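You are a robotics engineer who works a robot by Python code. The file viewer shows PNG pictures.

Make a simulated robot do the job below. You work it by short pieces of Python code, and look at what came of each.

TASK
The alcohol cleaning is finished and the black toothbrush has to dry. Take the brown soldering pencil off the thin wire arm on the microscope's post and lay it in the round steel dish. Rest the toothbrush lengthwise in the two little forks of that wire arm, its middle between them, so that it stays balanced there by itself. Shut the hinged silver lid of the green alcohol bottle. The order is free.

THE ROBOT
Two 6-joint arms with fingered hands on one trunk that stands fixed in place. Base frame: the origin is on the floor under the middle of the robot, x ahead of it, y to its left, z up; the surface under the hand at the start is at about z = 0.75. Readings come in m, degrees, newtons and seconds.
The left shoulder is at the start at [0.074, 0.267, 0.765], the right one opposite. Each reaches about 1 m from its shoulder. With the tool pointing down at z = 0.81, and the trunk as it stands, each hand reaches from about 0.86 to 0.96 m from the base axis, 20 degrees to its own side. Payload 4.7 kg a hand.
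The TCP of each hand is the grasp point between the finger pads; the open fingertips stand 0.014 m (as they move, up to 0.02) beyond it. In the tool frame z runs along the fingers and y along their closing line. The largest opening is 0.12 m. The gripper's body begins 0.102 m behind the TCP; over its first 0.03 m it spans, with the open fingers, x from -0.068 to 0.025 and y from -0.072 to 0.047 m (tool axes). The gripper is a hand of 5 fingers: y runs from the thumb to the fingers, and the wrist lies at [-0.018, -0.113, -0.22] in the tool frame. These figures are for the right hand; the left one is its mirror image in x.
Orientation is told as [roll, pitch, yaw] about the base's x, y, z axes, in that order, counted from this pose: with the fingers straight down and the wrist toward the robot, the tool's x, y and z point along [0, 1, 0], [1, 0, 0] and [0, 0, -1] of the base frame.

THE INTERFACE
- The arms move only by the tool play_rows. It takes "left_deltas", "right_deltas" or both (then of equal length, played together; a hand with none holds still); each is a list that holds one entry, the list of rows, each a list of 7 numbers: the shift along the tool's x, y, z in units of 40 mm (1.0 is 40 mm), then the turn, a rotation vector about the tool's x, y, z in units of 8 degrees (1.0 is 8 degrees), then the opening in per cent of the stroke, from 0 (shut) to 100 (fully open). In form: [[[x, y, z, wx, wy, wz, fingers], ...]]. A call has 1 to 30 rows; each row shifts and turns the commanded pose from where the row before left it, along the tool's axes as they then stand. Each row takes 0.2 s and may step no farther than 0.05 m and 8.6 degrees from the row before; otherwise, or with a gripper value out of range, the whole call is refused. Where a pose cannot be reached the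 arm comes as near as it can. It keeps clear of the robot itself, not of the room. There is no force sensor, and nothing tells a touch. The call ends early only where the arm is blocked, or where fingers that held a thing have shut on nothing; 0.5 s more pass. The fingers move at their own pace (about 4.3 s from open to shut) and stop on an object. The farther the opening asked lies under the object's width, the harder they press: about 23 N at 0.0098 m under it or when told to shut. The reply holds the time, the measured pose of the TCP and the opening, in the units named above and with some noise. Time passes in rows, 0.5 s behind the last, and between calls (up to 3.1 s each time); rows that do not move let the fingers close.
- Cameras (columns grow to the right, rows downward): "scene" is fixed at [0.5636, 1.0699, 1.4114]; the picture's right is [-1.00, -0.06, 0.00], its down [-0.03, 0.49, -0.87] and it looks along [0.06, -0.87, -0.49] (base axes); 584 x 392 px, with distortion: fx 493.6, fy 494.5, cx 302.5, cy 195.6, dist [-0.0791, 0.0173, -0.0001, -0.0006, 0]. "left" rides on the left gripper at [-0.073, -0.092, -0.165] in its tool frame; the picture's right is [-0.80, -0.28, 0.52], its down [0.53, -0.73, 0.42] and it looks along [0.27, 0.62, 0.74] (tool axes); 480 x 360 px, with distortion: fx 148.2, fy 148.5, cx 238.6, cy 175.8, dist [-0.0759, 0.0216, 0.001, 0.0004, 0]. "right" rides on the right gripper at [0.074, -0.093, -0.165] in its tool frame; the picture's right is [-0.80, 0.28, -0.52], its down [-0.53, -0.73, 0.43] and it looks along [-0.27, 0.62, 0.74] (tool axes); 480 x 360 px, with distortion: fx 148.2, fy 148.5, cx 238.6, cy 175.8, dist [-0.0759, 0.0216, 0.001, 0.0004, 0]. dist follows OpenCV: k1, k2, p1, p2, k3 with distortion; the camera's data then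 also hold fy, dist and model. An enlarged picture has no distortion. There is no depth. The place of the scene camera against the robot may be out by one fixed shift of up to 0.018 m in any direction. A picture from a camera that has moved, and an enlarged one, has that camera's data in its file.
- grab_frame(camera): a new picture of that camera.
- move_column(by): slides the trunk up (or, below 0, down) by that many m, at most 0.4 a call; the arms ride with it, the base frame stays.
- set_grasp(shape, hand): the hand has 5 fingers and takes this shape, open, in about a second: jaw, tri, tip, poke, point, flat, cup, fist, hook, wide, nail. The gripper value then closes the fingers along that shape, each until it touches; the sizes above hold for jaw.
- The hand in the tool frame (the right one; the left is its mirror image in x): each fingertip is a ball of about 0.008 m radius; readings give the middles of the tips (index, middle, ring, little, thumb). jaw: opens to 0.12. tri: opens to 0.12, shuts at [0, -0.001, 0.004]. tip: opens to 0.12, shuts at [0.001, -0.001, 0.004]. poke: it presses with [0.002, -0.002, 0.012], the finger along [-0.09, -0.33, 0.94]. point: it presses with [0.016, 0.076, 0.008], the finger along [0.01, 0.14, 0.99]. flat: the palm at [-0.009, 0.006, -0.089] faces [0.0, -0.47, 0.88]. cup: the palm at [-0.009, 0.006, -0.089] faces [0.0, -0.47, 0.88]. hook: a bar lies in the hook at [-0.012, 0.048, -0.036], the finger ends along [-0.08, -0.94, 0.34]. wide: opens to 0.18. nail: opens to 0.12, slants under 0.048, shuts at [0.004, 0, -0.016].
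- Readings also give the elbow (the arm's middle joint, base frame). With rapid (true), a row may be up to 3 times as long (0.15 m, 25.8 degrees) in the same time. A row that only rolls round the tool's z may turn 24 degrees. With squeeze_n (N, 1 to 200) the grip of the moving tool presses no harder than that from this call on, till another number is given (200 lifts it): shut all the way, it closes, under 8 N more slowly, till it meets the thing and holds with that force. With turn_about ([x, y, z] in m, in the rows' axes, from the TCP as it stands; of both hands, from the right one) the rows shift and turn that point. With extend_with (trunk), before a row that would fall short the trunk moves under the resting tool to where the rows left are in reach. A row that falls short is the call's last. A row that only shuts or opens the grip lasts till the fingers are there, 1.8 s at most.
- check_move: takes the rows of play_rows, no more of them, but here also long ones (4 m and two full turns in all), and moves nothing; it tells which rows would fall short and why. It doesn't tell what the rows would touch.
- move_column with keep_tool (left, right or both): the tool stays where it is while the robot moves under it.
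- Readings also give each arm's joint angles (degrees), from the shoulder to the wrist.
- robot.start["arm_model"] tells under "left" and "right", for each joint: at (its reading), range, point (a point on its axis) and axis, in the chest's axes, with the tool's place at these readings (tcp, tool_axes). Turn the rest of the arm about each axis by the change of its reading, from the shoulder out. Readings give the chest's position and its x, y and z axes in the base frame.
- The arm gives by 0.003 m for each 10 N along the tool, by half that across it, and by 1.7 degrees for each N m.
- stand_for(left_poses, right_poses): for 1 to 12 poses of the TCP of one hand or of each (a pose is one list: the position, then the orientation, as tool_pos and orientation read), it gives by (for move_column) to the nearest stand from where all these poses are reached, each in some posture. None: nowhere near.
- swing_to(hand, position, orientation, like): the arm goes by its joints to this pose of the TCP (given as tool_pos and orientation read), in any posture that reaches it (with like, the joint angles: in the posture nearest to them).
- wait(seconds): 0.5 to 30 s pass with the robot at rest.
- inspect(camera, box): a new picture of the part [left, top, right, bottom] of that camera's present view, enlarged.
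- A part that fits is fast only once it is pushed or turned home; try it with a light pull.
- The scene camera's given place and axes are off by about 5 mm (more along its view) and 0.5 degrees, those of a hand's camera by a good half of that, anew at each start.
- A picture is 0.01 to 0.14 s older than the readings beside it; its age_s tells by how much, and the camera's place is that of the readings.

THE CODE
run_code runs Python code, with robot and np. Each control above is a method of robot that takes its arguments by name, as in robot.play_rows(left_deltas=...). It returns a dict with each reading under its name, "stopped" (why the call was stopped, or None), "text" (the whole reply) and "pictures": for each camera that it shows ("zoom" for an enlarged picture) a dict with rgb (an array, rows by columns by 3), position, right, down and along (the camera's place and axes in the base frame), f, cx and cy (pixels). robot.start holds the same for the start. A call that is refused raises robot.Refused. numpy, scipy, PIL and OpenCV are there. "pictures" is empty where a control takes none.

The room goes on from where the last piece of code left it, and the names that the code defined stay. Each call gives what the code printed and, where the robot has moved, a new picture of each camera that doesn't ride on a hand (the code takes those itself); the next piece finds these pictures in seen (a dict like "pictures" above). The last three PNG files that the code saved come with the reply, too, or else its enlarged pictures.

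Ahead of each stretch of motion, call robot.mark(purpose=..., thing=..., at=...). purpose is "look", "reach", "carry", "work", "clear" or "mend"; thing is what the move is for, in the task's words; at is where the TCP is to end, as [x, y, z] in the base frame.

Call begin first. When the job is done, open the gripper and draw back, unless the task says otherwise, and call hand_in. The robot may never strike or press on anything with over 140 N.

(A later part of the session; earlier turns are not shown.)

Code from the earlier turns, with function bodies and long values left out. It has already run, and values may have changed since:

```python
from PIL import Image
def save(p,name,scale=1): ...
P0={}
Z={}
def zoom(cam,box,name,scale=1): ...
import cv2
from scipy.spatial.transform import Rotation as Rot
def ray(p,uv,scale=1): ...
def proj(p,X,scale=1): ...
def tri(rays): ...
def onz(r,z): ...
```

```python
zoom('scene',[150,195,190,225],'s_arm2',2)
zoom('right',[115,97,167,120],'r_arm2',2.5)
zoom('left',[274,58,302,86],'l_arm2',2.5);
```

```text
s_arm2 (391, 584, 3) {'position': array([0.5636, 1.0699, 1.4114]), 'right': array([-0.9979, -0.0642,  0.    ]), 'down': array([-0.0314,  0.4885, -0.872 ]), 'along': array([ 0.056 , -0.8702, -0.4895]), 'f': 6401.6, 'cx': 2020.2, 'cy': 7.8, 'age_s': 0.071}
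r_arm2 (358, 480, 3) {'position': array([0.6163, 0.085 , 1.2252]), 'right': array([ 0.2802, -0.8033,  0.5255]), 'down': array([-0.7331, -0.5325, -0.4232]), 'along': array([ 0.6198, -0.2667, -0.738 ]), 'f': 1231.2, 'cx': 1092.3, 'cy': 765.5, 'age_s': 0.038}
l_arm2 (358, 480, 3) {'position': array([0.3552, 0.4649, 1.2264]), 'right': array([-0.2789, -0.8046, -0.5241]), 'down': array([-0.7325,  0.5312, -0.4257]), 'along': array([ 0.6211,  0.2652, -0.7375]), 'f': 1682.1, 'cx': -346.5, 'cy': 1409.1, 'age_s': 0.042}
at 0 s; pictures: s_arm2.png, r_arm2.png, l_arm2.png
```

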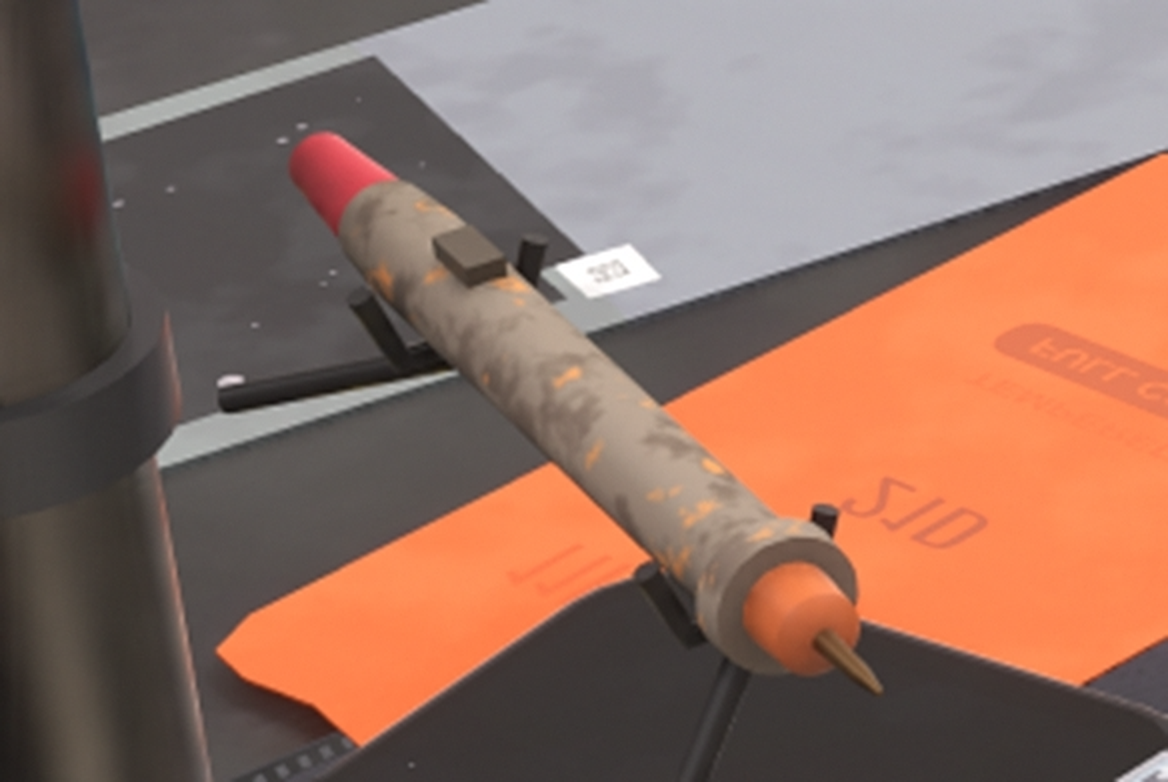

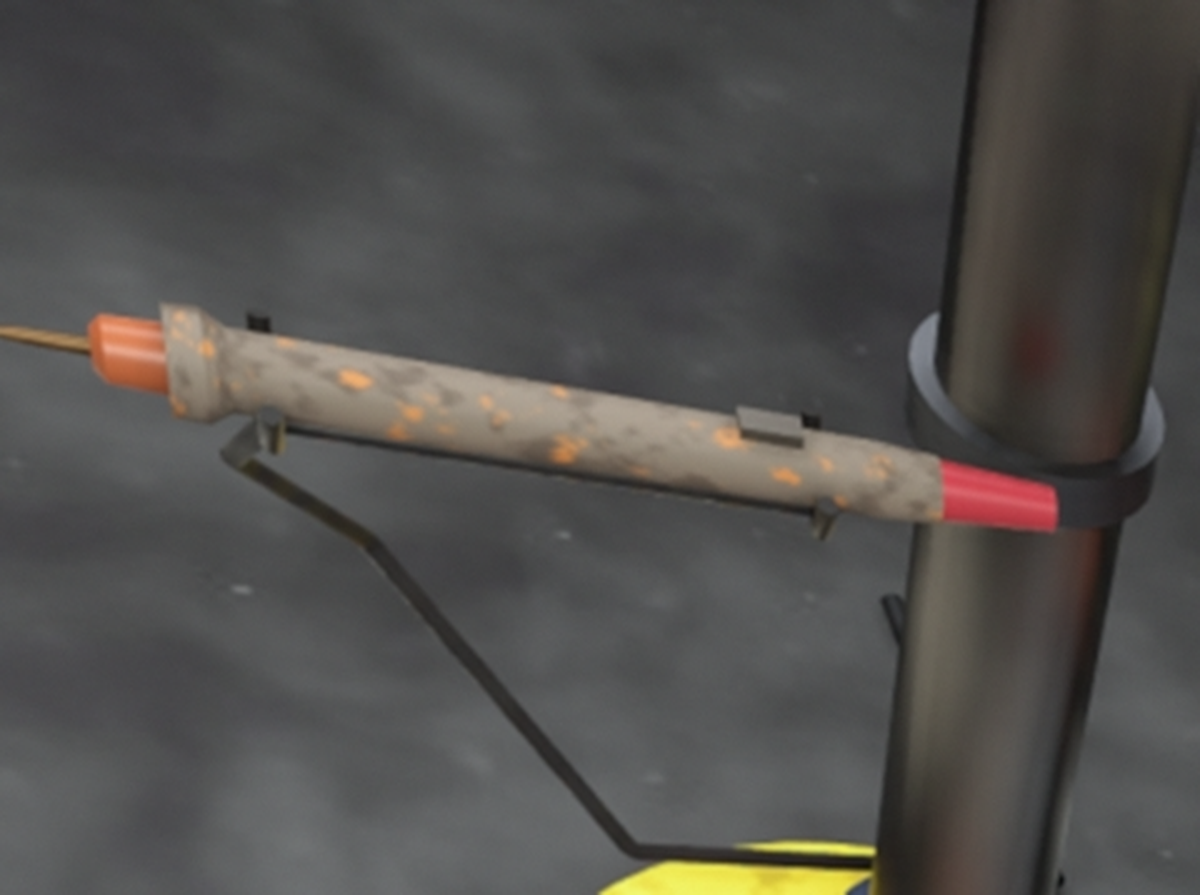

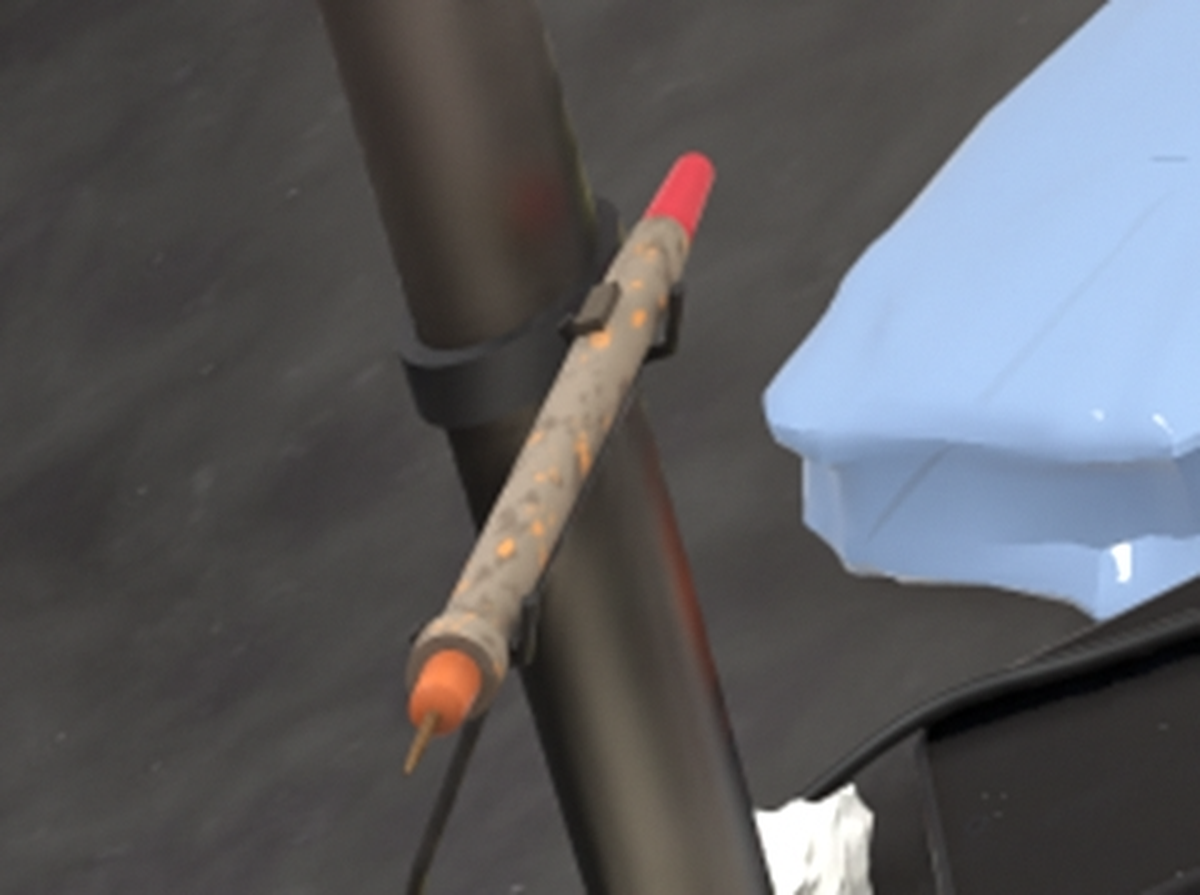

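```python
zoom('scene',[160,170,300,275],'s_m',2)
zoom('right',[125,150,240,260],'r_m',2.5)
zoom('left',[300,30,450,125],'l_m',2.5);
```

```text
s_m (391, 584, 3) {'position': array([0.5636, 1.0699, 1.4114]), 'right': array([-0.9979, -0.0642,  0.    ]), 'down': array([-0.0314,  0.4885, -0.872 ]), 'along': array([ 0.056 , -0.8702, -0.4895]), 'f': 1828.3, 'cx': 562.6, 'cy': 95.3, 'age_s': 0.071}
r_m (358, 480, 3) {'position': array([0.6163, 0.085 , 1.2252]), 'right': array([ 0.2802, -0.8033,  0.5255]), 'down': array([-0.7331, -0.5325, -0.4232]), 'along': array([ 0.6198, -0.2667, -0.738 ]), 'f': 459.3, 'cx': 424.0, 'cy': 83.5, 'age_s': 0.038}
l_m (358, 480, 3) {'position': array([0.3552, 0.4649, 1.2264]), 'right': array([-0.2789, -0.8046, -0.5241]), 'down': array([-0.7325,  0.5312, -0.4257]), 'along': array([ 0.6211,  0.2652, -0.7375]), 'f': 441.3, 'cx': -187.0, 'cy': 488.7, 'age_s': 0.042}
at 0 s; pictures: s_m.png, r_m.png, l_m.png
```

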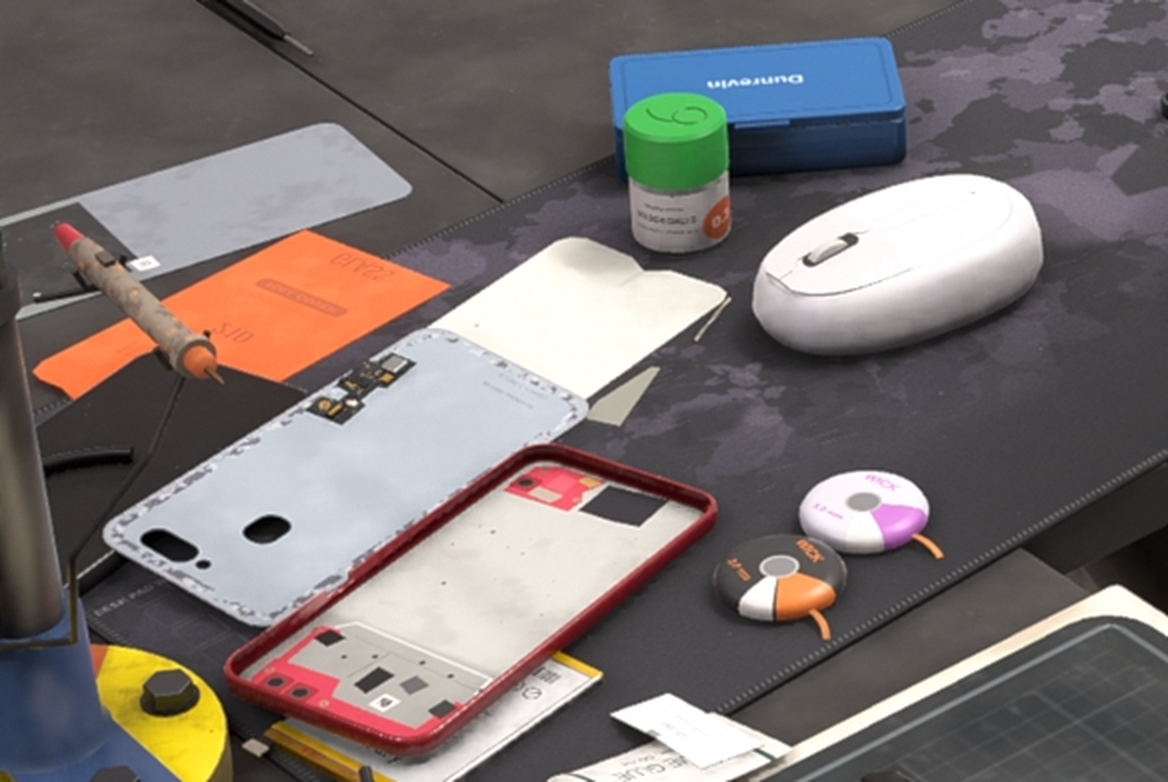

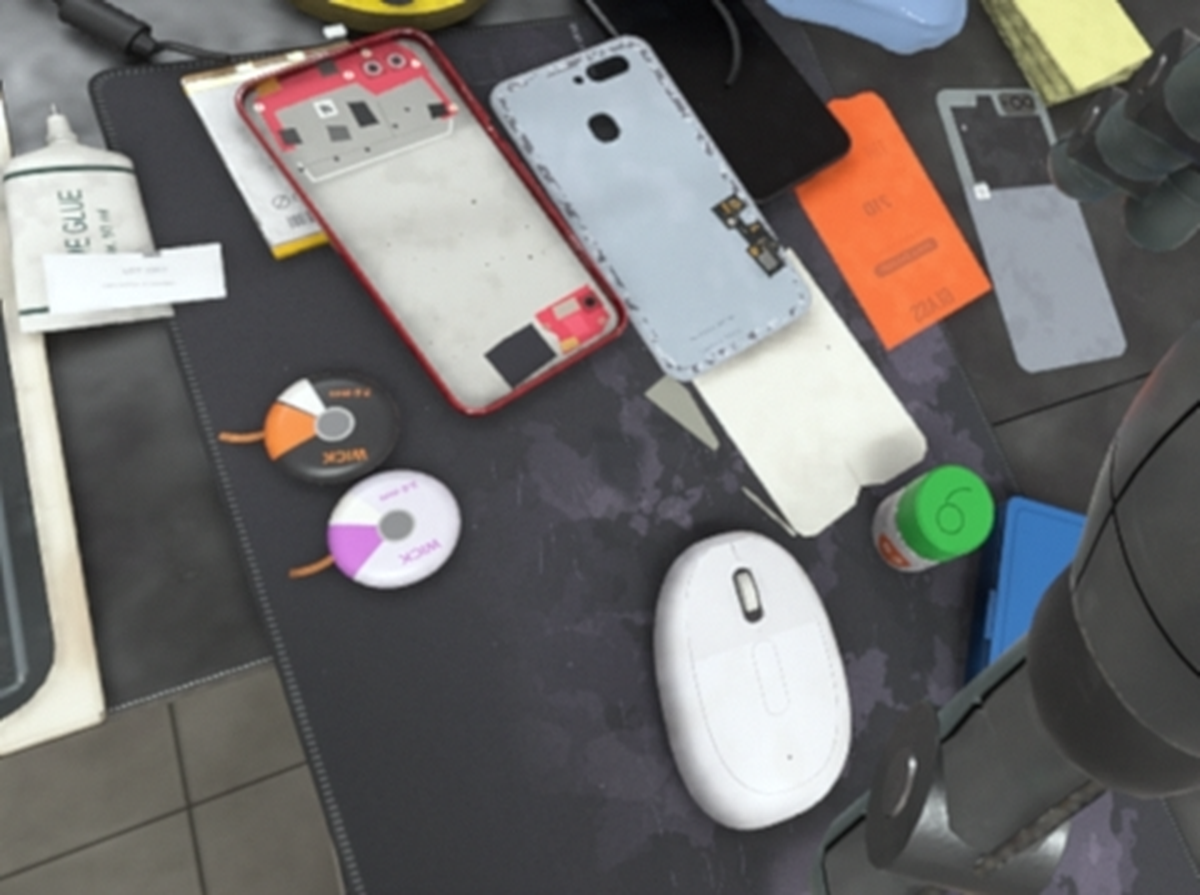

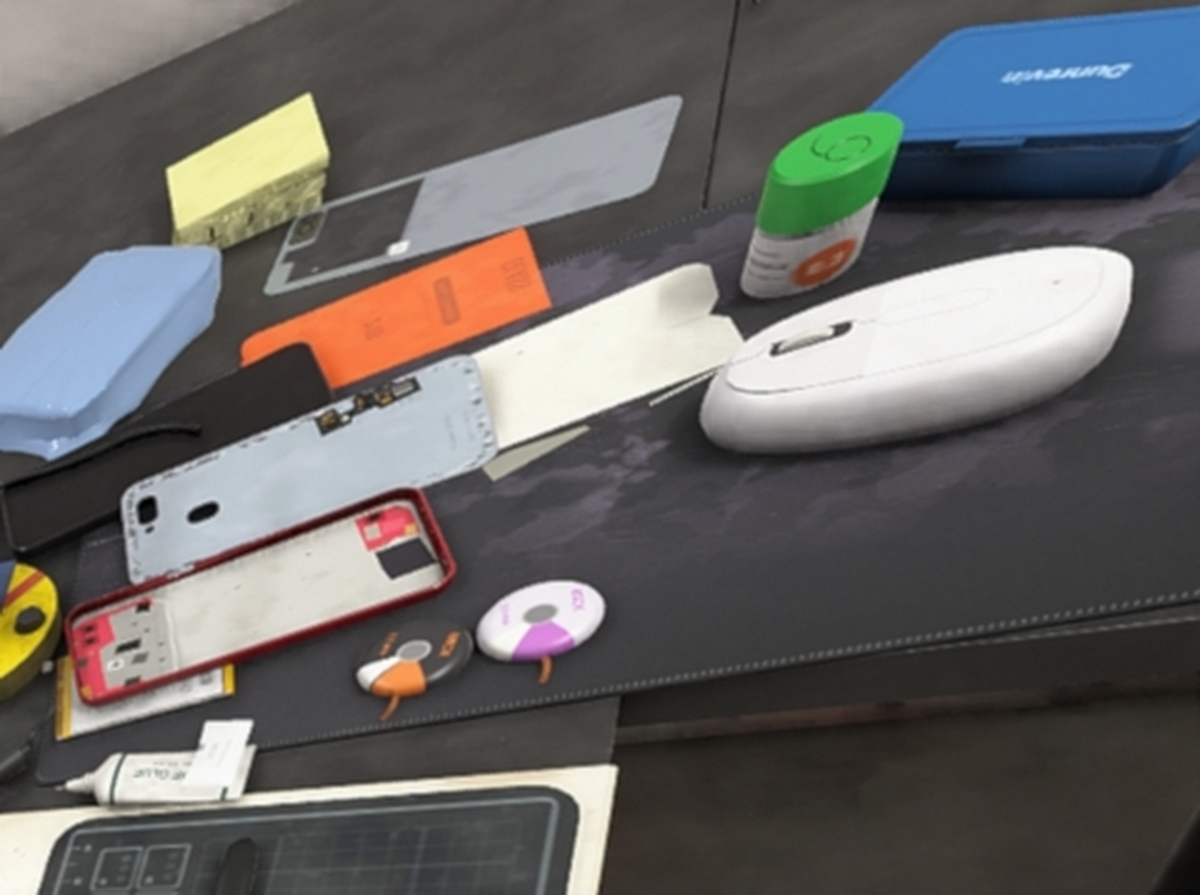

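```python
from scipy.optimize import least_squares
SC={n:2 for n in Z}
for n in ['r_arm2','l_arm2','r_m','l_m']: SC[n]=2.5
OBS={
'tip':[('s_arm2',(880,691)),('r_arm',(112,228)),('l_arm2',(407,772))],
'ofront':[('s_arm2',(822,640)),('r_arm2',(91,346)),('l_arm2',(432,718))],
'button':[('s_arm2',(468,247)),('r_arm2',(769,418)),('l_arm2',(597,302))],
'nozzle':[('s_bo',(618,292)),('l_bo',(423,330)),('r_bo',(173,277))],
'flux':[('s_bo',(1120,3)),('l_bo',(782,297)),('r_bo',(357,608))],
'stain':[('s_br',(459,559)),('l_br',(339,431)),('r_br',(182,247))],
'x1':[('s_br',(117,320)),('l_br',(386,207)),('r_br',(717,162))],
'x2':[('s_br',(213,398)),('l_br',(366,275)),('r_br',(568,178))],
'x3':[('s_br',(313,478)),('l_br',(347,345)),('r_br',(403,198))],
'wick1':[('s_m',(864,501)),('r_m',(396,524)),('l_m',(540,613))],
'wick2':[('s_m',(779,566)),('r_m',(334,423)),('l_m',(413,651))],
'or1':[('s_m',(306,229)),('r_m',(991,288)),('l_m',(524,227))],
'or2':[('s_m',(451,285)),('r_m',(889,350)),('l_m',(552,305))],
'lab':[('s_m',(144,264)),('r_m',(982,191)),('l_m',(399,248))],
'tri':[('s_m',(620,426)),('r_m',(645,395)),('l_m',(494,480))],
'paper':[('s_m',(667,693)),('r_m',(226,297)),('l_m',(253,720))],
'paper2':[('s_m',(611,715)),('r_m',(220,243)),('l_m',(206,721))],
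'hole':[('s_m',(267,529)),('r_m',(604,127)),('l_m',(203,512))],
'dish':[('s_di',(516,438)),('l_di',(454,345))],
'bcorner':[('s_di',(1048,485)),('l_di',(753,709))],
}
def camof(n): return {'s':0,'l':1,'r':2}[n[0]]
def corr(p,x):
    q=dict(p)
    R=np.stack([p['right'],p['down'],p['along']],1)
    U,S,Vt=np.linalg.svd(R);R=U@Vt
    q['position']=np.array(p['position'])+R@x[:3]
    R2=R@Rot.from_rotvec(x[3:6]).as_matrix()
    q['right'],q['down'],q['along']=R2[:,0],R2[:,1],R2[:,2]
    return q
CAL=np.zeros((3,6)); STOP={}
def stopkey(n): return (n[0],)+tuple(np.round(Z[n]['position'],4))
def C(n):
    x=CAL[camof(n)]+STOP.get(stopkey(n),0)
    return corr(Z[n],x)
def R_(n,uv): return ray(C(n),uv,SC[n])
def T(*obs): return tri([R_(n,uv) for n,uv in obs])
FLAT=[['stain','x1','x2','x3']]
def bundle(verbose=True):
    global CAL,STOP,PTS,COV
    names=list(OBS)
    keys=sorted({stopkey(n) for o in OBS.values() for n,_ in o if n[0]!='s'})
    X0=np.array([T(*OBS[k])[0] for k in names])
    sig=np.array([[.009,.009,.011]+[np.radians(.4)]*3,[.002,.002,.003]+[np.radians(.22)]*3,[.002,.002,.003]+[np.radians(.22)]*3])
    sk=np.array([.0004]*3+[np.radians(.07)]*3)
    def res(v,full=False):
        cal=v[:18].reshape(3,6); st=v[18:18+6*len(keys)].reshape(-1,6); X=v[18+6*len(keys):].reshape(-1,3)
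        r=[(cal/sig).ravel(),(st/sk).ravel()];cache={};out=[]
        for k,x in zip(names,X):
            for n,uv in OBS[k]:
                if n not in cache: cache[n]=corr(Z[n],cal[camof(n)]+(st[keys.index(stopkey(n))] if n[0]!='s' else 0))
                e=(proj(cache[n],x,SC[n])-np.array(uv)); r.append(e/1.5); out.append((k,n,e))
        for g in FLAT:
            z=np.array([X[names.index(k)][2] for k in g]); r.append((z-z.mean())/.0002)
        return out if full else np.concatenate(r)
    v0=np.concatenate([CAL.ravel(),np.zeros(6*len(keys)),X0.ravel()])
    s=least_squares(res,v0,x_scale=.001,loss='soft_l1',f_scale=2)
    v=s.x;CAL=v[:18].reshape(3,6);STOP={k:v[18+6*i:24+6*i] for i,k in enumerate(keys)}
    PTS=dict(zip(names,v[18+6*len(keys):].reshape(-1,3)))
    sd=np.sqrt(np.diag(np.linalg.inv(s.jac.T@s.jac)))
    print('cal mm',CAL[:,:3]*1000,'\ndeg',np.degrees(CAL[:,3:]),'\nsd',sd[:18].reshape(3,6)*1000)
    if verbose:
        for i,k in enumerate(names): print(k,PTS[k],np.round(sd[18+6*len(keys)+3*i:][:3]*1000,1))
    print('big',[(k,n,np.round(e,1)) for k,n,e in res(v,True) if np.abs(e).max()>2.5],'cost',s.cost)
bundle()
```

```text
cal mm [[-8.2956  4.2798 12.394 ]
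 [ 1.0633  1.4637  2.0058]
 [ 1.2174 -1.26   -3.4491]] 
deg [[ 0.3994 -0.1395  0.1445]
 [-0.1607 -0.1371 -0.0216]
 [-0.0458 -0.0105  0.1808]] 
sd [[3.1597 3.2951 5.3334 2.8076 2.7953 2.9292]
 [1.7832 1.9966 2.3324 2.8989 2.8804 2.5591]
 [2.0241 1.7556 2.7324 2.9406 2.7485 2.7674]]
tip [0.8467 0.3099 0.9238] [3.5 2.  3.4]
ofront [0.8527 0.3035 0.9238] [3.5 2.  3.4]
button [0.8914 0.2596 0.9296] [3.7 2.  3.4]
nozzle [0.8383 0.547  0.8465] [3.5 2.7 3.9]
flux [0.7898 0.467  0.8276] [3.3 2.4 3.9]
stain [0.6463 0.3532 0.7591] [2.7 2.  4.3]
x1 [0.7117 0.2956 0.7589] [2.9 2.  4.3]
x2 [0.6924 0.3151 0.7589] [2.8 2.  4.3]
x3 [0.673  0.3342 0.7589] [2.8 2.  4.3]
wick1 [0.7197 0.1076 0.7593] [3.  2.4 4.5]
wick2 [0.741  0.1447 0.7592] [3.1 2.3 4.5]
or1 [ 0.945  -0.0662  0.7518] [4.5 3.6 4.9]
or2 [ 0.8837 -0.0306  0.7514] [4.1 3.3 4.8]
lab [ 0.9973 -0.0416  0.7499] [4.8 3.5 4.9]
tri [0.8074 0.0565 0.7513] [3.5 2.7 4.6]
paper [0.7658 0.2011 0.7518] [3.2 2.2 4.5]
paper2 [0.7805 0.2144 0.7535] [3.3 2.2 4.5]
hole [0.904  0.1325 0.758 ] [4.1 2.5 4.6]
dish [0.4677 0.4331 0.771 ] [2.3 2.2 4.3]
bcorner [0.3572 0.4252 0.7567] [2.4 2.2 4.4]
big [] cost 14.435186005445921
at 0 s; pictures: none, as the robot has not moved
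```

```python
def show(n,*o):
    X,e=T(*o);print(n,X,[round(float(np.linalg.norm(a)),1) for a in e]);return X
F1n=show('fork1 near prong top',('s_arm2',(825,511)),('r_arm2',(270,415)),('l_arm2',(531,598)))
F1f=show('fork1 far prong top',('s_arm2',(647,573)),('r_arm2',(259,317)))
F2n=show('fork2 near prong top',('s_arm2',(535,241)),('r_arm2',(826,510)),('l_arm2',(678,290)))
F2f=show('fork2 far prong top',('s_arm2',(360,298)),('r_arm2',(811,418)))
show('fork2 near bottom',('r_arm2',(820,534)),('l_arm2',(669,350)))
show('fork1 near bottom',('r_arm2',(276,449)),('l_arm2',(524,659)))
show('red end',('s_arm2',(318,160)),('r_arm2',(1057,509)),('l_arm2',(696,169)))
show('wire knee',('s_arm',(678,660)),('r_arm',(318,338)),('l_arm',(358,555)))
show('wire knee2',('s_m',(74,640)),('r_arm',(455,499)),('l_arm',(337,643)))
show('brush tail',('s_br',(230,150)),('l_br',(542,133)),('r_br',(856,273)))
show('brush head end',('s_br',(894,671)),('l_br',(414,631)))
Z['s0']=P0['scene'];Z['l0']=P0['left'];Z['r0']=P0['right'];SC.update(s0=2.5,l0=2.5,r0=2.5)
show('post top',('s_post',(584,88)),('l0',(673,36)),('r0',(430,98)))
show('post ring',('s_arm',(348,365)),('r_arm',(666,258)),('l_arm',(400,270)))
show('scope',('l0',(597,70)),('r0',(541,75)))
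print(np.linalg.norm(F1n-F1f),np.linalg.norm(F2n-F2f),np.linalg.norm(F1n-F2n))
def fitcirc(obs,c0,r0,n0=(0,0,1),free=False):
    n0=np.array(n0,float)
    def f(v):
        n=n0+ (v[4:7] if free else 0);n=n/np.linalg.norm(n);out=[]
        for nm,pts in obs:
            for uv in pts:
                o,d=R_(nm,uv);X=o+d*((v[:3]-o)@n)/(d@n);out.append(np.linalg.norm(X-v[:3])-v[3])
        if free: out.append(v[4:7]@n0*.01)
        return np.array(out)*1000
    s=least_squares(f,list(c0)+[r0]+([0,0,0] if free else []))
    n=n0+(s.x[4:7] if free else 0);n/=np.linalg.norm(n)
    print('circ',s.x[:4],n,'rms',np.sqrt(np.mean(s.fun**2)));return s.x[:4],n
print('dish rim');fitcirc([('s_di',[(157,315),(480,81),(909,380),(590,618),(250,143),(800,195),(300,540),(820,552)]),('l_di',[(184,320),(450,90),(772,370),(510,590),(260,155),(680,183)])],[.46,.43,.8],.08)
print('dish floor');fitcirc([('s_di',[(207,415),(480,224),(832,480),(700,285),(300,263)]),('l_di',[(243,335),(455,157),(708,370),(495,558),(620,215),(330,500)])],[.46,.43,.77],.07)
print('cup rim');cup=fitcirc([('s_bo',[(475,300),(650,179),(761,260),(580,387),(530,215),(700,350)]),('l_bo',[(356,352),(447,263),(484,300),(392,389)]),('r_bo',[(27,240),(90,211),(296,296),(235,325),(200,230),(120,302)])],[.838,.547,.85],.02)
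print('lid');lid=fitcirc([('s_bo',[(268,124),(243,160),(418,373),(440,345),(340,166),(400,243),(290,270),(350,338)]),('l_bo',[(218,240),(290,167),(369,250),(298,328),(238,188),(345,188),(242,303)]),('r_bo',[(29,40),(75,2),(305,175),(260,216),(200,42),(100,145),(270,108)])],[.86,.56,.87],.02,(-.6,-.6,.5),True)
```

```text
fork1 near prong top [0.8566 0.2883 0.9254] [0.2, 0.1, 0.1]
fork1 far prong top [0.867  0.2974 0.9252] [0.0, 0.0]
fork2 near prong top [0.8894 0.2512 0.9251] [0.1, 0.3, 0.2]
fork2 far prong top [0.8999 0.2601 0.925 ] [0.1, 0.1]
fork2 near bottom [0.8914 0.253  0.9186] [0.2, 0.2]
fork1 near bottom [0.8588 0.2899 0.9185] [0.2, 0.2]
red end [0.9108 0.2374 0.9238] [0.1, 0.1, 0.1]
wire knee [0.8753 0.2968 0.8935] [2.9, 3.5, 5.1]
wire knee2 [0.9094 0.2916 0.8366] [8.3, 13.8, 19.8]
brush tail [0.6994 0.2496 0.7615] [2.0, 1.1, 1.1]
brush head end [0.5739 0.3758 0.7601] [0.2, 0.2]
post top [0.9317 0.2527 1.0789] [1.0, 1.4, 0.9]
post ring [0.9329 0.253  0.9168] [0.4, 0.3, 0.5]
scope [1.2424 0.2805 1.0471] [5.1, 5.1]
0.013809574384302284 0.01375248667387303 0.04952679044402789
dish rim
circ [0.468  0.4335 0.8009 0.0744] [0. 0. 1.] rms 0.4403763220438812
dish floor
circ [0.4678 0.4328 0.7711 0.0628] [0. 0. 1.] rms 0.32814193628715926
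cup rim
circ [0.8382 0.5469 0.8487 0.0193] [0. 0. 1.] rms 0.6485508051613921
lid
circ [0.8672 0.5633 0.8701 0.0203] [-0.773  -0.4395  0.4576] rms 0.40194920251996386
at 0 s; pictures: none, as the robot has not moved
```

```python
def zz(cam,box,name,scale=2):
    r=robot.inspect(camera=cam,box=[int(round(b)) for b in box]);p=r['pictures']['zoom'];Z[name]=p;SC[name]=scale;save(p,name+'.png',scale);return p
def rect(n,O,a,b,ra,rb,res=0.00015,gamma=1.0,grid=0.01):
    A=np.arange(ra[0],ra[1],res);B=np.arange(rb[1],rb[0],-res)
    AA,BB=np.meshgrid(A,B);X=np.array(O)+AA[...,None]*a+BB[...,None]*b
    uv=proj(C(n),X.reshape(-1,3)).reshape(AA.shape+(2,)).astype(np.float32)
    im=cv2.remap(np.array(Z[n]['rgb']).astype(np.uint8),uv[...,0],uv[...,1],cv2.INTER_CUBIC)
    im=(255*np.clip(im/255.*gamma,0,1)).astype(np.uint8)
    for s in np.arange(np.ceil(ra[0]/grid),np.floor(ra[1]/grid)+1):
        x=int((s*grid-ra[0])/res);cv2.line(im,(x,0),(x,8),(255,255,0),1);cv2.putText(im,str(int(round(s*grid*1000))),(x-10,20),0,.35,(255,255,0))
    for s in np.arange(np.ceil(rb[0]/.005),np.floor(rb[1]/.005)+1):
        y=int((rb[1]-s*.005)/res);cv2.putText(im,str(int(s*5)),(2,y+3),0,.35,(255,255,0))
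        for t in np.arange(np.ceil(ra[0]/grid),np.floor(ra[1]/grid)+1): cv2.circle(im,(int((t*grid-ra[0])/res),y),1,(255,60,60),-1)
    return im
bt=np.array([0.6994,0.2496,0.762]);bh=np.array([0.5739,0.3758,0.762])
bu=(bt-bh)/np.linalg.norm(bt-bh);bn=np.array([-bu[1],bu[0],0]);bm=(bt+bh)/2
ims=[rect(n,bm,bu,bn,(-.1,.1),(-.022,.022),gamma=2.3) for n in ['s_br','l_br','r_br']]
Image.fromarray(np.vstack(ims)).save('rb.png')
for n in ['s_br','l_br','r_br']:
    d=C(n)['position']-bm;print(n,d@bu,d@bn,d[2])
zz('scene',[262,268,302,298],'s_br1');zz('scene',[295,293,335,325],'s_br2')
for n in ['s_br1','s_br2']:
    im=np.clip(np.array(Z[n]['rgb'])*2.2,0,255);save({'rgb':im},n+'.png',2)
```

```text
s_br -0.5763990281901729 0.48264393755637774 0.6396012486105911
l_br -0.30681543897007163 -0.09203137315982286 0.46167004414165924
r_br 0.14606485995091478 -0.17516376807642986 0.46700283426038514
at 0 s; pictures: rb.png, s_br1.png, s_br2.png
```

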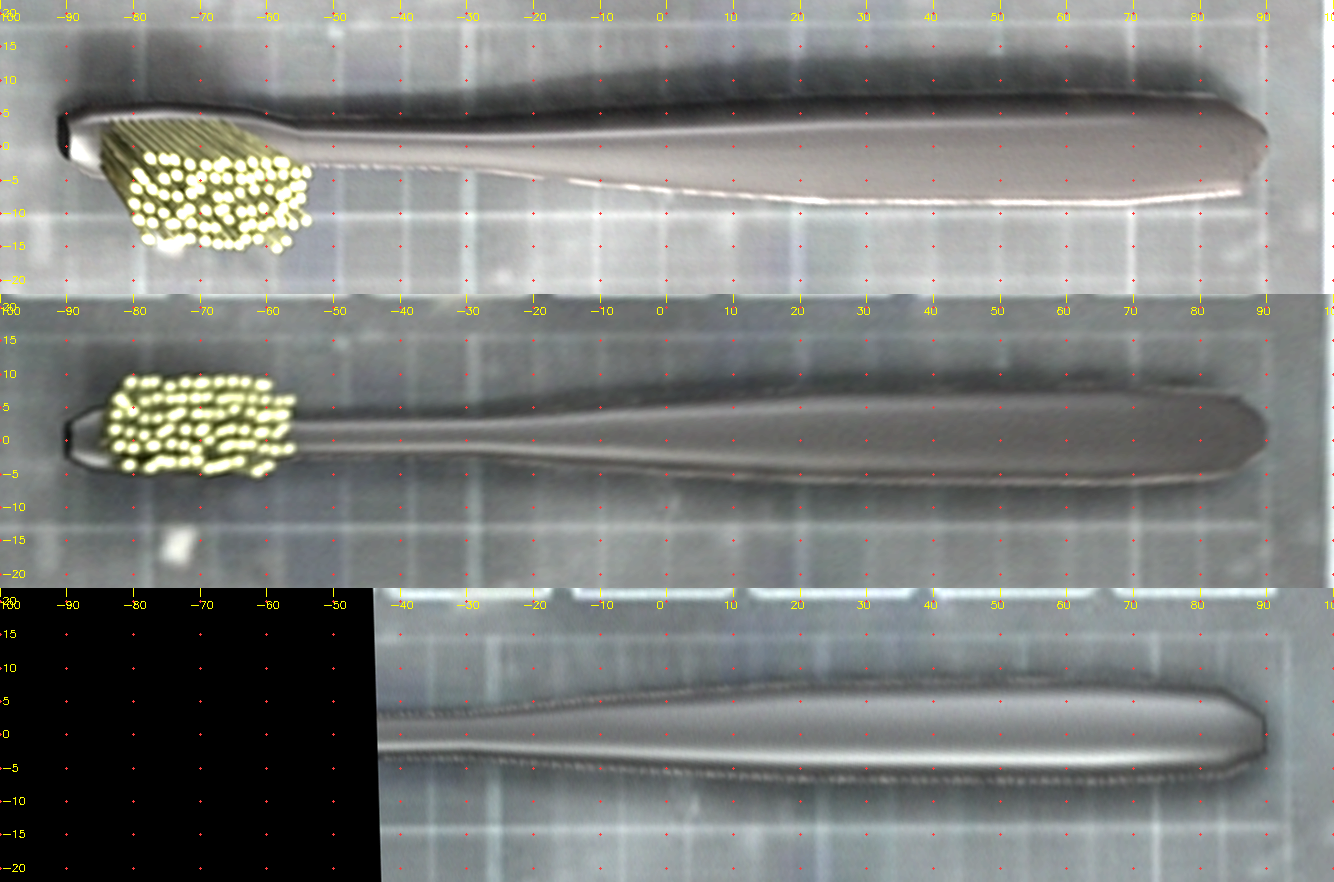

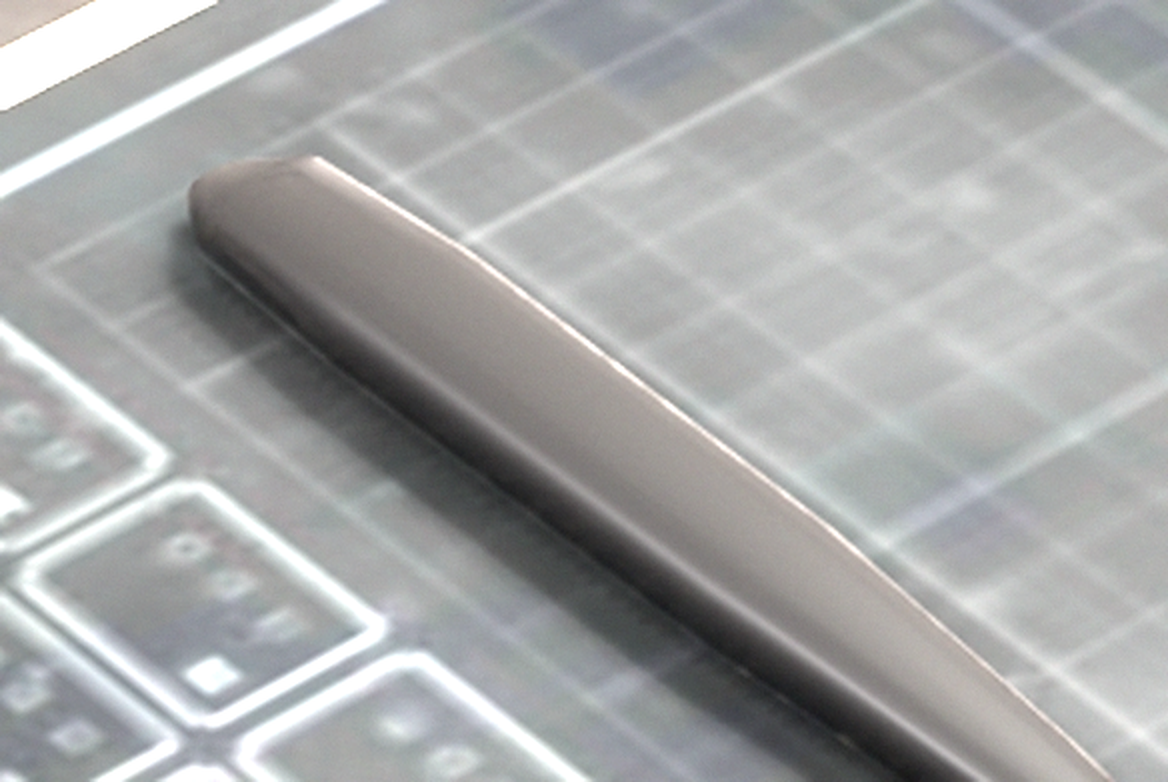

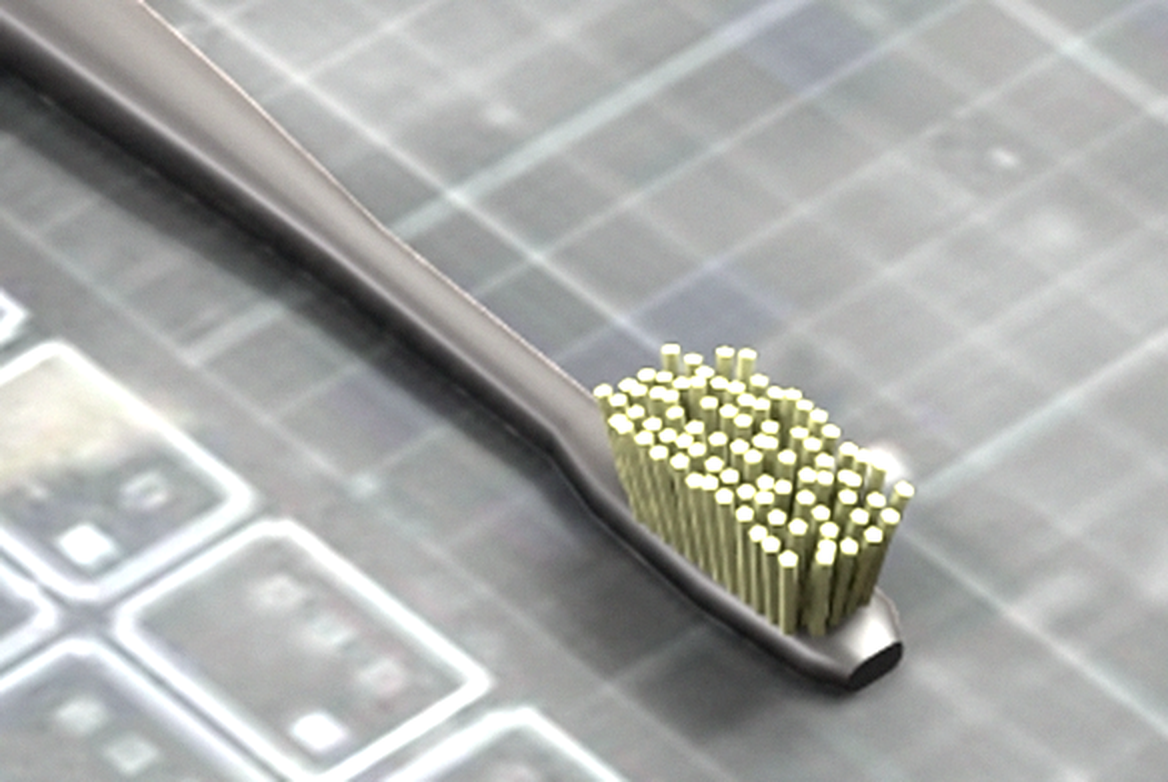

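```python
AM=robot.start['arm_model']
R0=np.array([[0,1,0],[1,0,0],[0,0,-1.]]).T
def ori2R(o): return Rot.from_euler('xyz',o,degrees=True).as_matrix()@R0
def R2ori(R): return Rot.from_matrix(R@R0.T).as_euler('xyz',degrees=True)
CH0=np.array(robot.start['chest position']);CA0=np.array(robot.start['chest axes']).T
def fk(h,q,dz=0):
    m=AM[h];Rr=np.eye(3);t=np.zeros(3);pts=[]
    for i in range(7):
        p=np.array(m['point'][i]);a=np.array(m['axis'][i]);pts.append(Rr@p+t)
        if np.linalg.norm(a)<.5: continue
        Q=Rot.from_rotvec(a/np.linalg.norm(a)*np.radians(q[i]-m['at'][i])).as_matrix()
        t=Rr@(p-Q@p)+t;Rr=Rr@Q
    o=CH0+[0,0,dz]
    return CA0@(Rr@np.array(m['tcp'])+t)+o,CA0@Rr@np.array(m['tool_axes']).T,np.array(pts)@CA0.T+o
print(fk('left',AM['left']['at'])[:2])
idx=[0,1,3,4,5,6]
def ik(h,P,R,q0,dz):
    rg=np.array(AM[h]['range'])[idx]
    def full(x):
        q=np.zeros(7);q[idx]=x;return q
    def f(x):
        p,r,_=fk(h,full(x),dz);return np.concatenate([(p-P)*1000,Rot.from_matrix(r@R.T).as_rotvec()*200])
    s=least_squares(f,np.clip(np.array(q0)[idx],rg[:,0]+.01,rg[:,1]-.01),bounds=(rg[:,0],rg[:,1]))
    return full(s.x),np.linalg.norm(s.fun)
poses={'lid':([.83,.54,.875],[0,0,29.5]),'lid2':([.77,.51,.865],[0,0,29.5]),'pen_up':([.875,.278,.98],[0,0,41.5]),'pen':([.876,.277,.927],[0,0,41.5]),'dish_up':([.468,.433,.86],[0,0,41.5]),'dish':([.468,.433,.785],[0,0,41.5]),'brush':([.642,.307,.771],[0,0,44.8])}
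print(robot.stand_for(left_poses=[list(a)+list(b) for a,b in poses.values()])['text'])
for dz in [.15,.2,.25,.3,.35,.4]:
    q=np.array(AM['left']['at']);qr=np.array(AM['right']['at']);em=0
    for d in np.linspace(0,dz,8):
        q,e=ik('left',np.array(robot.start['left_tool_pos']),R0,q,d);qr,er=ik('right',np.array(robot.start['right_tool_pos']),R0,qr,d);em=max(em,e,er)
    print(dz,'start',q.round(),qr.round(),round(em,1))
    for k,(P,o) in poses.items():
        q,e=ik('left',np.array(P),ori2R(o),q,dz);print('   ',k,q.round(),round(e,1),fk('left',q,dz)[2][3])
```

```text
(array([0.4415, 0.5357, 1.0637]), array([[-0.0003,  1.    ,  0.0026],
       [ 1.    ,  0.0003,  0.0015],
       [ 0.0015,  0.0026, -1.    ]]))
by: 0.5
0.15 start [ 36. 117.   0. 102. 112. -83.  21.] [ 106.    4.    0.   47.   12. -115.   25.] 47.9
    lid [ 72.  43.   0.  56.  17. -98.  19.] 0.0 [0.4646 0.4666 0.8959]
    lid2 [  63.   45.    0.   78.   22. -110.   27.] 0.0 [0.4401 0.4943 0.846 ]
    pen_up [  96.   20.    0.   35.   -7. -104.   39.] 0.0 [0.5118 0.2585 1.0145]
    pen [  88.   19.    0.   45.   -8. -105.   40.] 0.0 [0.5184 0.2667 0.956 ]
    dish_up [  97.   44.    0.    2.    2. -115.   10.] 287.2 [0.4661 0.4166 1.0706]
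    dish [  88.   41.    0.    2.    5. -115.   13.] 292.5 [0.4827 0.4174 1.0056]
    brush [  95.   17.    0.    2.  -11. -111.   43.] 185.8 [0.5133 0.2367 1.0019]
0.2 start [ 37. 110.   0. 107. 106. -88.  26.] [  94.    2.    0.   66.   10. -115.   26.] 55.7
    lid [ 66.  42.   0.  60.  18. -96.  21.] 0.0 [0.4556 0.473  0.9072]
    lid2 [  57.   44.    0.   80.   22. -107.   28.] 0.0 [0.4269 0.4986 0.8596]
    pen_up [  88.   19.    0.   45.   -8. -106.   40.] 0.0 [0.5183 0.2674 1.0076]
    pen [  82.   18.    0.   51.   -8. -105.   41.] 0.0 [0.518  0.2719 0.958 ]
    dish_up [  33.   79.    0.  141.   70. -115.   91.] 27.5 [0.2175 0.67   0.9311]
    dish [  23.   70.    0.  143.   57. -115.   87.] 26.8 [0.2057 0.6591 0.8527]
    brush [  39.    2.    0.  120.  -40. -115.   24.] 58.9 [0.3658 0.2455 0.6477]
0.25 start [ 30. 110.   0. 110. 104. -83.  28.] [  84.   -2.    0.   79.    3. -115.   24.] 56.1
    lid [ 61.  41.   0.  62.  18. -93.  23.] 0.0 [0.4453 0.4762 0.9223]
    lid2 [  53.   42.    0.   82.   21. -103.   29.] 0.0 [0.4127 0.4996 0.8755]
    pen_up [  82.   18.    0.   51.   -8. -106.   41.] 0.0 [0.518  0.2727 1.0095]
    pen [  77.   16.    0.   55.   -9. -104.   42.] 0.0 [0.5133 0.2749 0.9655]
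    dish_up [  26.   74.    0.  143.   62. -115.   89.] 26.8 [0.2111 0.6644 0.9309]
    dish [  17.   63.    0.  143.   47. -115.   82.] 26.4 [0.1907 0.6403 0.8403]
    brush [  35.    4.    0.  118.  -32. -115.   30.] 40.7 [0.3477 0.2683 0.6821]
0.3 start [ 23. 110.   0. 114. 101. -78.  30.] [  76.   -7.    0.   87.   -7. -115.   20.] 56.1
    lid [ 57.  40.   0.  63.  18. -89.  24.] 0.0 [0.4346 0.4763 0.9407]
    lid2 [ 48.  41.   0.  82.  20. -99.  30.] 0.0 [0.3981 0.4974 0.8939]
    pen_up [  77.   16.    0.   55.   -9. -105.   42.] 0.0 [0.5135 0.2758 1.0168]
    pen [  72.   15.    0.   57.  -10. -102.   43.] 0.0 [0.5057 0.2761 0.9776]
    dish_up [  20.   67.    0.  143.   52. -115.   85.] 26.7 [0.1989 0.6513 0.9224]
    dish [  11.   53.    0.  142.   34. -115.   73.] 23.5 [0.1718 0.6056 0.8214]
    brush [  33.    6.    0.  115.  -26. -115.   34.] 20.3 [0.3329 0.2858 0.7215]
0.35 start [ 15. 110.   0. 118.  96. -72.  33.] [  70.  -10.    0.   91.  -13. -115.   17.] 55.7
    lid [ 53.  38.   0.  63.  17. -85.  24.] 0.0 [0.4241 0.4737 0.9626]
    lid2 [ 44.  39.   0.  82.  18. -95.  30.] 0.0 [0.3837 0.4925 0.9149]
    pen_up [  72.   15.    0.   57.  -10. -102.   43.] 0.0 [0.5059 0.277  1.0287]
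    pen [ 68.  14.   0.  58. -11. -99.  44.] 0.0 [0.4961 0.2758 0.9941]
    dish_up [  14.   58.    0.  143.   41. -115.   78.] 25.4 [0.1816 0.6254 0.9064]
    dish [   7.   42.    0.  140.   18. -115.   61.] 15.0 [0.1536 0.5487 0.8018]
    brush [  30.    7.    0.  111.  -22. -114.   38.] 0.0 [0.3202 0.2936 0.7631]
0.4 start [  6. 110.   0. 122.  90. -64.  37.] [  65.  -12.    0.   92.  -15. -115.   16.] 55.9
    lid [ 50.  36.   0.  61.  16. -80.  25.] 0.0 [0.4145 0.4687 0.9881]
    lid2 [ 41.  37.   0.  80.  16. -90.  31.] 0.0 [0.3699 0.485  0.9388]
    pen_up [ 68.  14.   0.  58. -11. -99.  44.] 0.0 [0.4963 0.2768 1.0449]
    pen [ 64.  12.   0.  58. -12. -95.  46.] 0.0 [0.4854 0.2743 1.0151]
    dish_up [   9.   48.    0.  141.   26. -115.   67.] 20.2 [0.1621 0.58   0.8859]
    dish [   5.   31.    0.  136.    5. -114.   51.] 0.0 [0.141  0.4878 0.8035]
    brush [  26.    5.    0.  108.  -23. -107.   40.] 0.0 [0.291  0.2851 0.7945]
at 0 s; pictures: scene
```

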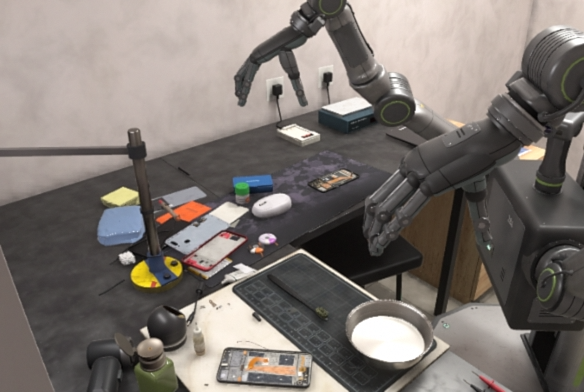

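```python
def simpath(wps,q,dz,h='left',n=8,pr=True):
    P,R,_=fk(h,q,dz)
    for k,P1,o in wps:
        R1=ori2R(o);rv=Rot.from_matrix(R1@R.T).as_rotvec();em=0;jm=0;qs=[]
        for s in np.linspace(0,1,n+1)[1:]:
            q2,e=ik(h,P+(np.array(P1)-P)*s,Rot.from_rotvec(rv*s).as_matrix()@R,q,dz);em=max(em,e);jm=max(jm,np.abs(q2-q).max());q=q2;qs.append(q)
        P,R=np.array(P1,float),R1
        if pr: print('   ',k,q.round(),'err',round(em,1),'jump',round(jm),'min j6',round(min(x[5] for x in qs)),fk(h,q,dz)[2][3])
    return q
for dz in [.45,.5,.55]:
    q=np.array(AM['left']['at'])
    for d in np.linspace(0,dz,12): q,e=ik('left',np.array(robot.start['left_tool_pos']),R0,q,d)
    print(dz,q.round(),e)
    simpath([('lidup',[.83,.54,.92],[0,0,29.5]),('lidpoke',[.89,.575,.88],[0,0,29.5]),('lid2',[.77,.51,.865],[0,0,29.5]),('pen_up',[.85,.30,.98],[0,0,41.5]),('pen',[.876,.277,.927],[0,0,41.5]),('pen_up',[.85,.30,.97],[0,0,41.5]),('dish_up',[.48,.425,.84],[0,0,41.5]),('dish',[.468,.433,.785],[0,0,41.5]),('dish_up',[.48,.425,.84],[0,0,41.5]),('brush',[.642,.307,.771],[0,0,44.8])],q,dz)
zz('left',[0,0,260,170],'l_sh',2.5);zz('right',[100,0,340,120],'r_sh',2.5);zz('left',[140,0,300,150],'l_sh2',2.5);
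```

```text
0.45 [ -3. 110.   0. 125.  82. -55.  42.] 40.92999280775968
    lidup [ 50.  36.   0.  61.  16. -80.  25.] err 0.0 jump 32 min j6 -99 [0.4136 0.468  1.0358]
    lidpoke [ 68.  34.   0.  14.  14. -51.  14.] err 0.0 jump 14 min j6 -78 [0.4785 0.4207 1.144 ]
    lid2 [ 38.  34.   0.  78.  14. -84.  30.] err 0.0 jump 20 min j6 -84 [0.3574 0.4756 0.9661]
    pen_up [  60.   14.    0.   67.  -11. -100.   43.] err 0.0 jump 3 min j6 -100 [0.4732 0.2965 1.0405]
    pen [ 61.  11.   0.  56. -13. -90.  47.] err 0.0 jump 2 min j6 -99 [0.4747 0.2719 1.0408]
    pen_up [ 59.  14.   0.  67. -11. -99.  44.] err 0.0 jump 2 min j6 -99 [0.4706 0.2959 1.0351]
    dish_up [   7.   30.    0.  135.    4. -115.   50.] err 8.5 jump 13 min j6 -115 [0.1565 0.4758 0.8497]
    dish [   1.   26.    0.  131.   -0. -105.   48.] err 0.0 jump 1 min j6 -114 [0.1071 0.4569 0.8316]
    dish_up [   7.   30.    0.  135.    4. -115.   50.] err 1.4 jump 1 min j6 -115 [0.1565 0.4758 0.8497]
    brush [ 23.   3.   0. 104. -24. -99.  42.] err 0.0 jump 6 min j6 -115 [0.2659 0.2781 0.8309]
0.5 [-13. 110.   0. 126.  71. -45.  49.] 30.82287962950422
    lidup [ 47.  34.   0.  58.  14. -74.  25.] err 0.0 jump 33 min j6 -93 [0.4059 0.4606 1.0655]
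    lidpoke [ 66.  33.   0.  10.  14. -44.  15.] err 7.0 jump 18 min j6 -72 [0.4767 0.4146 1.1762]
    lid2 [ 69.  31.   0.   2.  15. -58.  12.] err 80.7 jump 8 min j6 -58 [0.4885 0.3961 1.1982]
    pen_up [ 85.  13.   0.   2. -11. -73.  51.] err 81.9 jump 6 min j6 -73 [0.5178 0.235  1.2666]
    pen [ 81.  10.   0.   2. -14. -65.  56.] err 53.8 jump 1 min j6 -72 [0.5142 0.2228 1.2328]
    pen_up [ 84.  13.   0.   2. -11. -72.  51.] err 55.8 jump 1 min j6 -72 [0.5175 0.235  1.2604]
    dish_up [ 63.  24.   0.   2.   2. -93.  31.] err 256.4 jump 5 min j6 -93 [0.4799 0.3632 1.1334]
    dish [ 58.  23.   0.   2.   2. -87.  32.] err 255.3 jump 1 min j6 -93 [0.464  0.3661 1.0973]
    dish_up [ 63.  24.   0.   2.   2. -93.  31.] err 256.4 jump 1 min j6 -93 [0.4799 0.3632 1.1334]
    brush [ 66.   4.   0.   2. -23. -79.  66.] err 244.6 jump 7 min j6 -92 [0.4821 0.2135 1.1141]
0.55 [-24. 110.   0. 127.  56. -35.  59.] 14.007829619811398
    lidup [ 46.  33.   0.  53.  13. -68.  25.] err 0.0 jump 34 min j6 -86 [0.401  0.4512 1.0998]
    lidpoke [ 62.  31.   0.  10.  13. -38.  17.] err 17.2 jump 15 min j6 -66 [0.4689 0.4118 1.1968]
    lid2 [ 66.  30.   0.   2.  15. -52.  13.] err 71.4 jump 8 min j6 -52 [0.4816 0.3934 1.2162]
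    pen_up [ 81.  12.   0.   2. -12. -68.  53.] err 74.0 jump 6 min j6 -68 [0.5154 0.2349 1.2856]
    pen [ 77.   9.   0.   2. -16. -60.  58.] err 49.3 jump 1 min j6 -67 [0.5095 0.2237 1.2522]
    pen_up [ 80.  12.   0.   2. -13. -67.  53.] err 51.1 jump 1 min j6 -67 [0.5147 0.2349 1.2794]
    dish_up [ 59.  22.   0.   2.  -1. -87.  35.] err 243.2 jump 5 min j6 -87 [0.4697 0.3516 1.1518]
    dish [ 54.  20.   0.   2.  -2. -80.  37.] err 241.9 jump 1 min j6 -86 [0.4519 0.3524 1.117 ]
    dish_up [ 59.  22.   0.   2.  -1. -87.  35.] err 243.2 jump 1 min j6 -87 [0.4697 0.3516 1.1518]
    brush [ 62.   3.   0.   2. -27. -73.  71.] err 231.1 jump 7 min j6 -86 [0.468  0.2127 1.1337]
at 0 s; pictures: l_sh.png, r_sh.png, l_sh2.png
```

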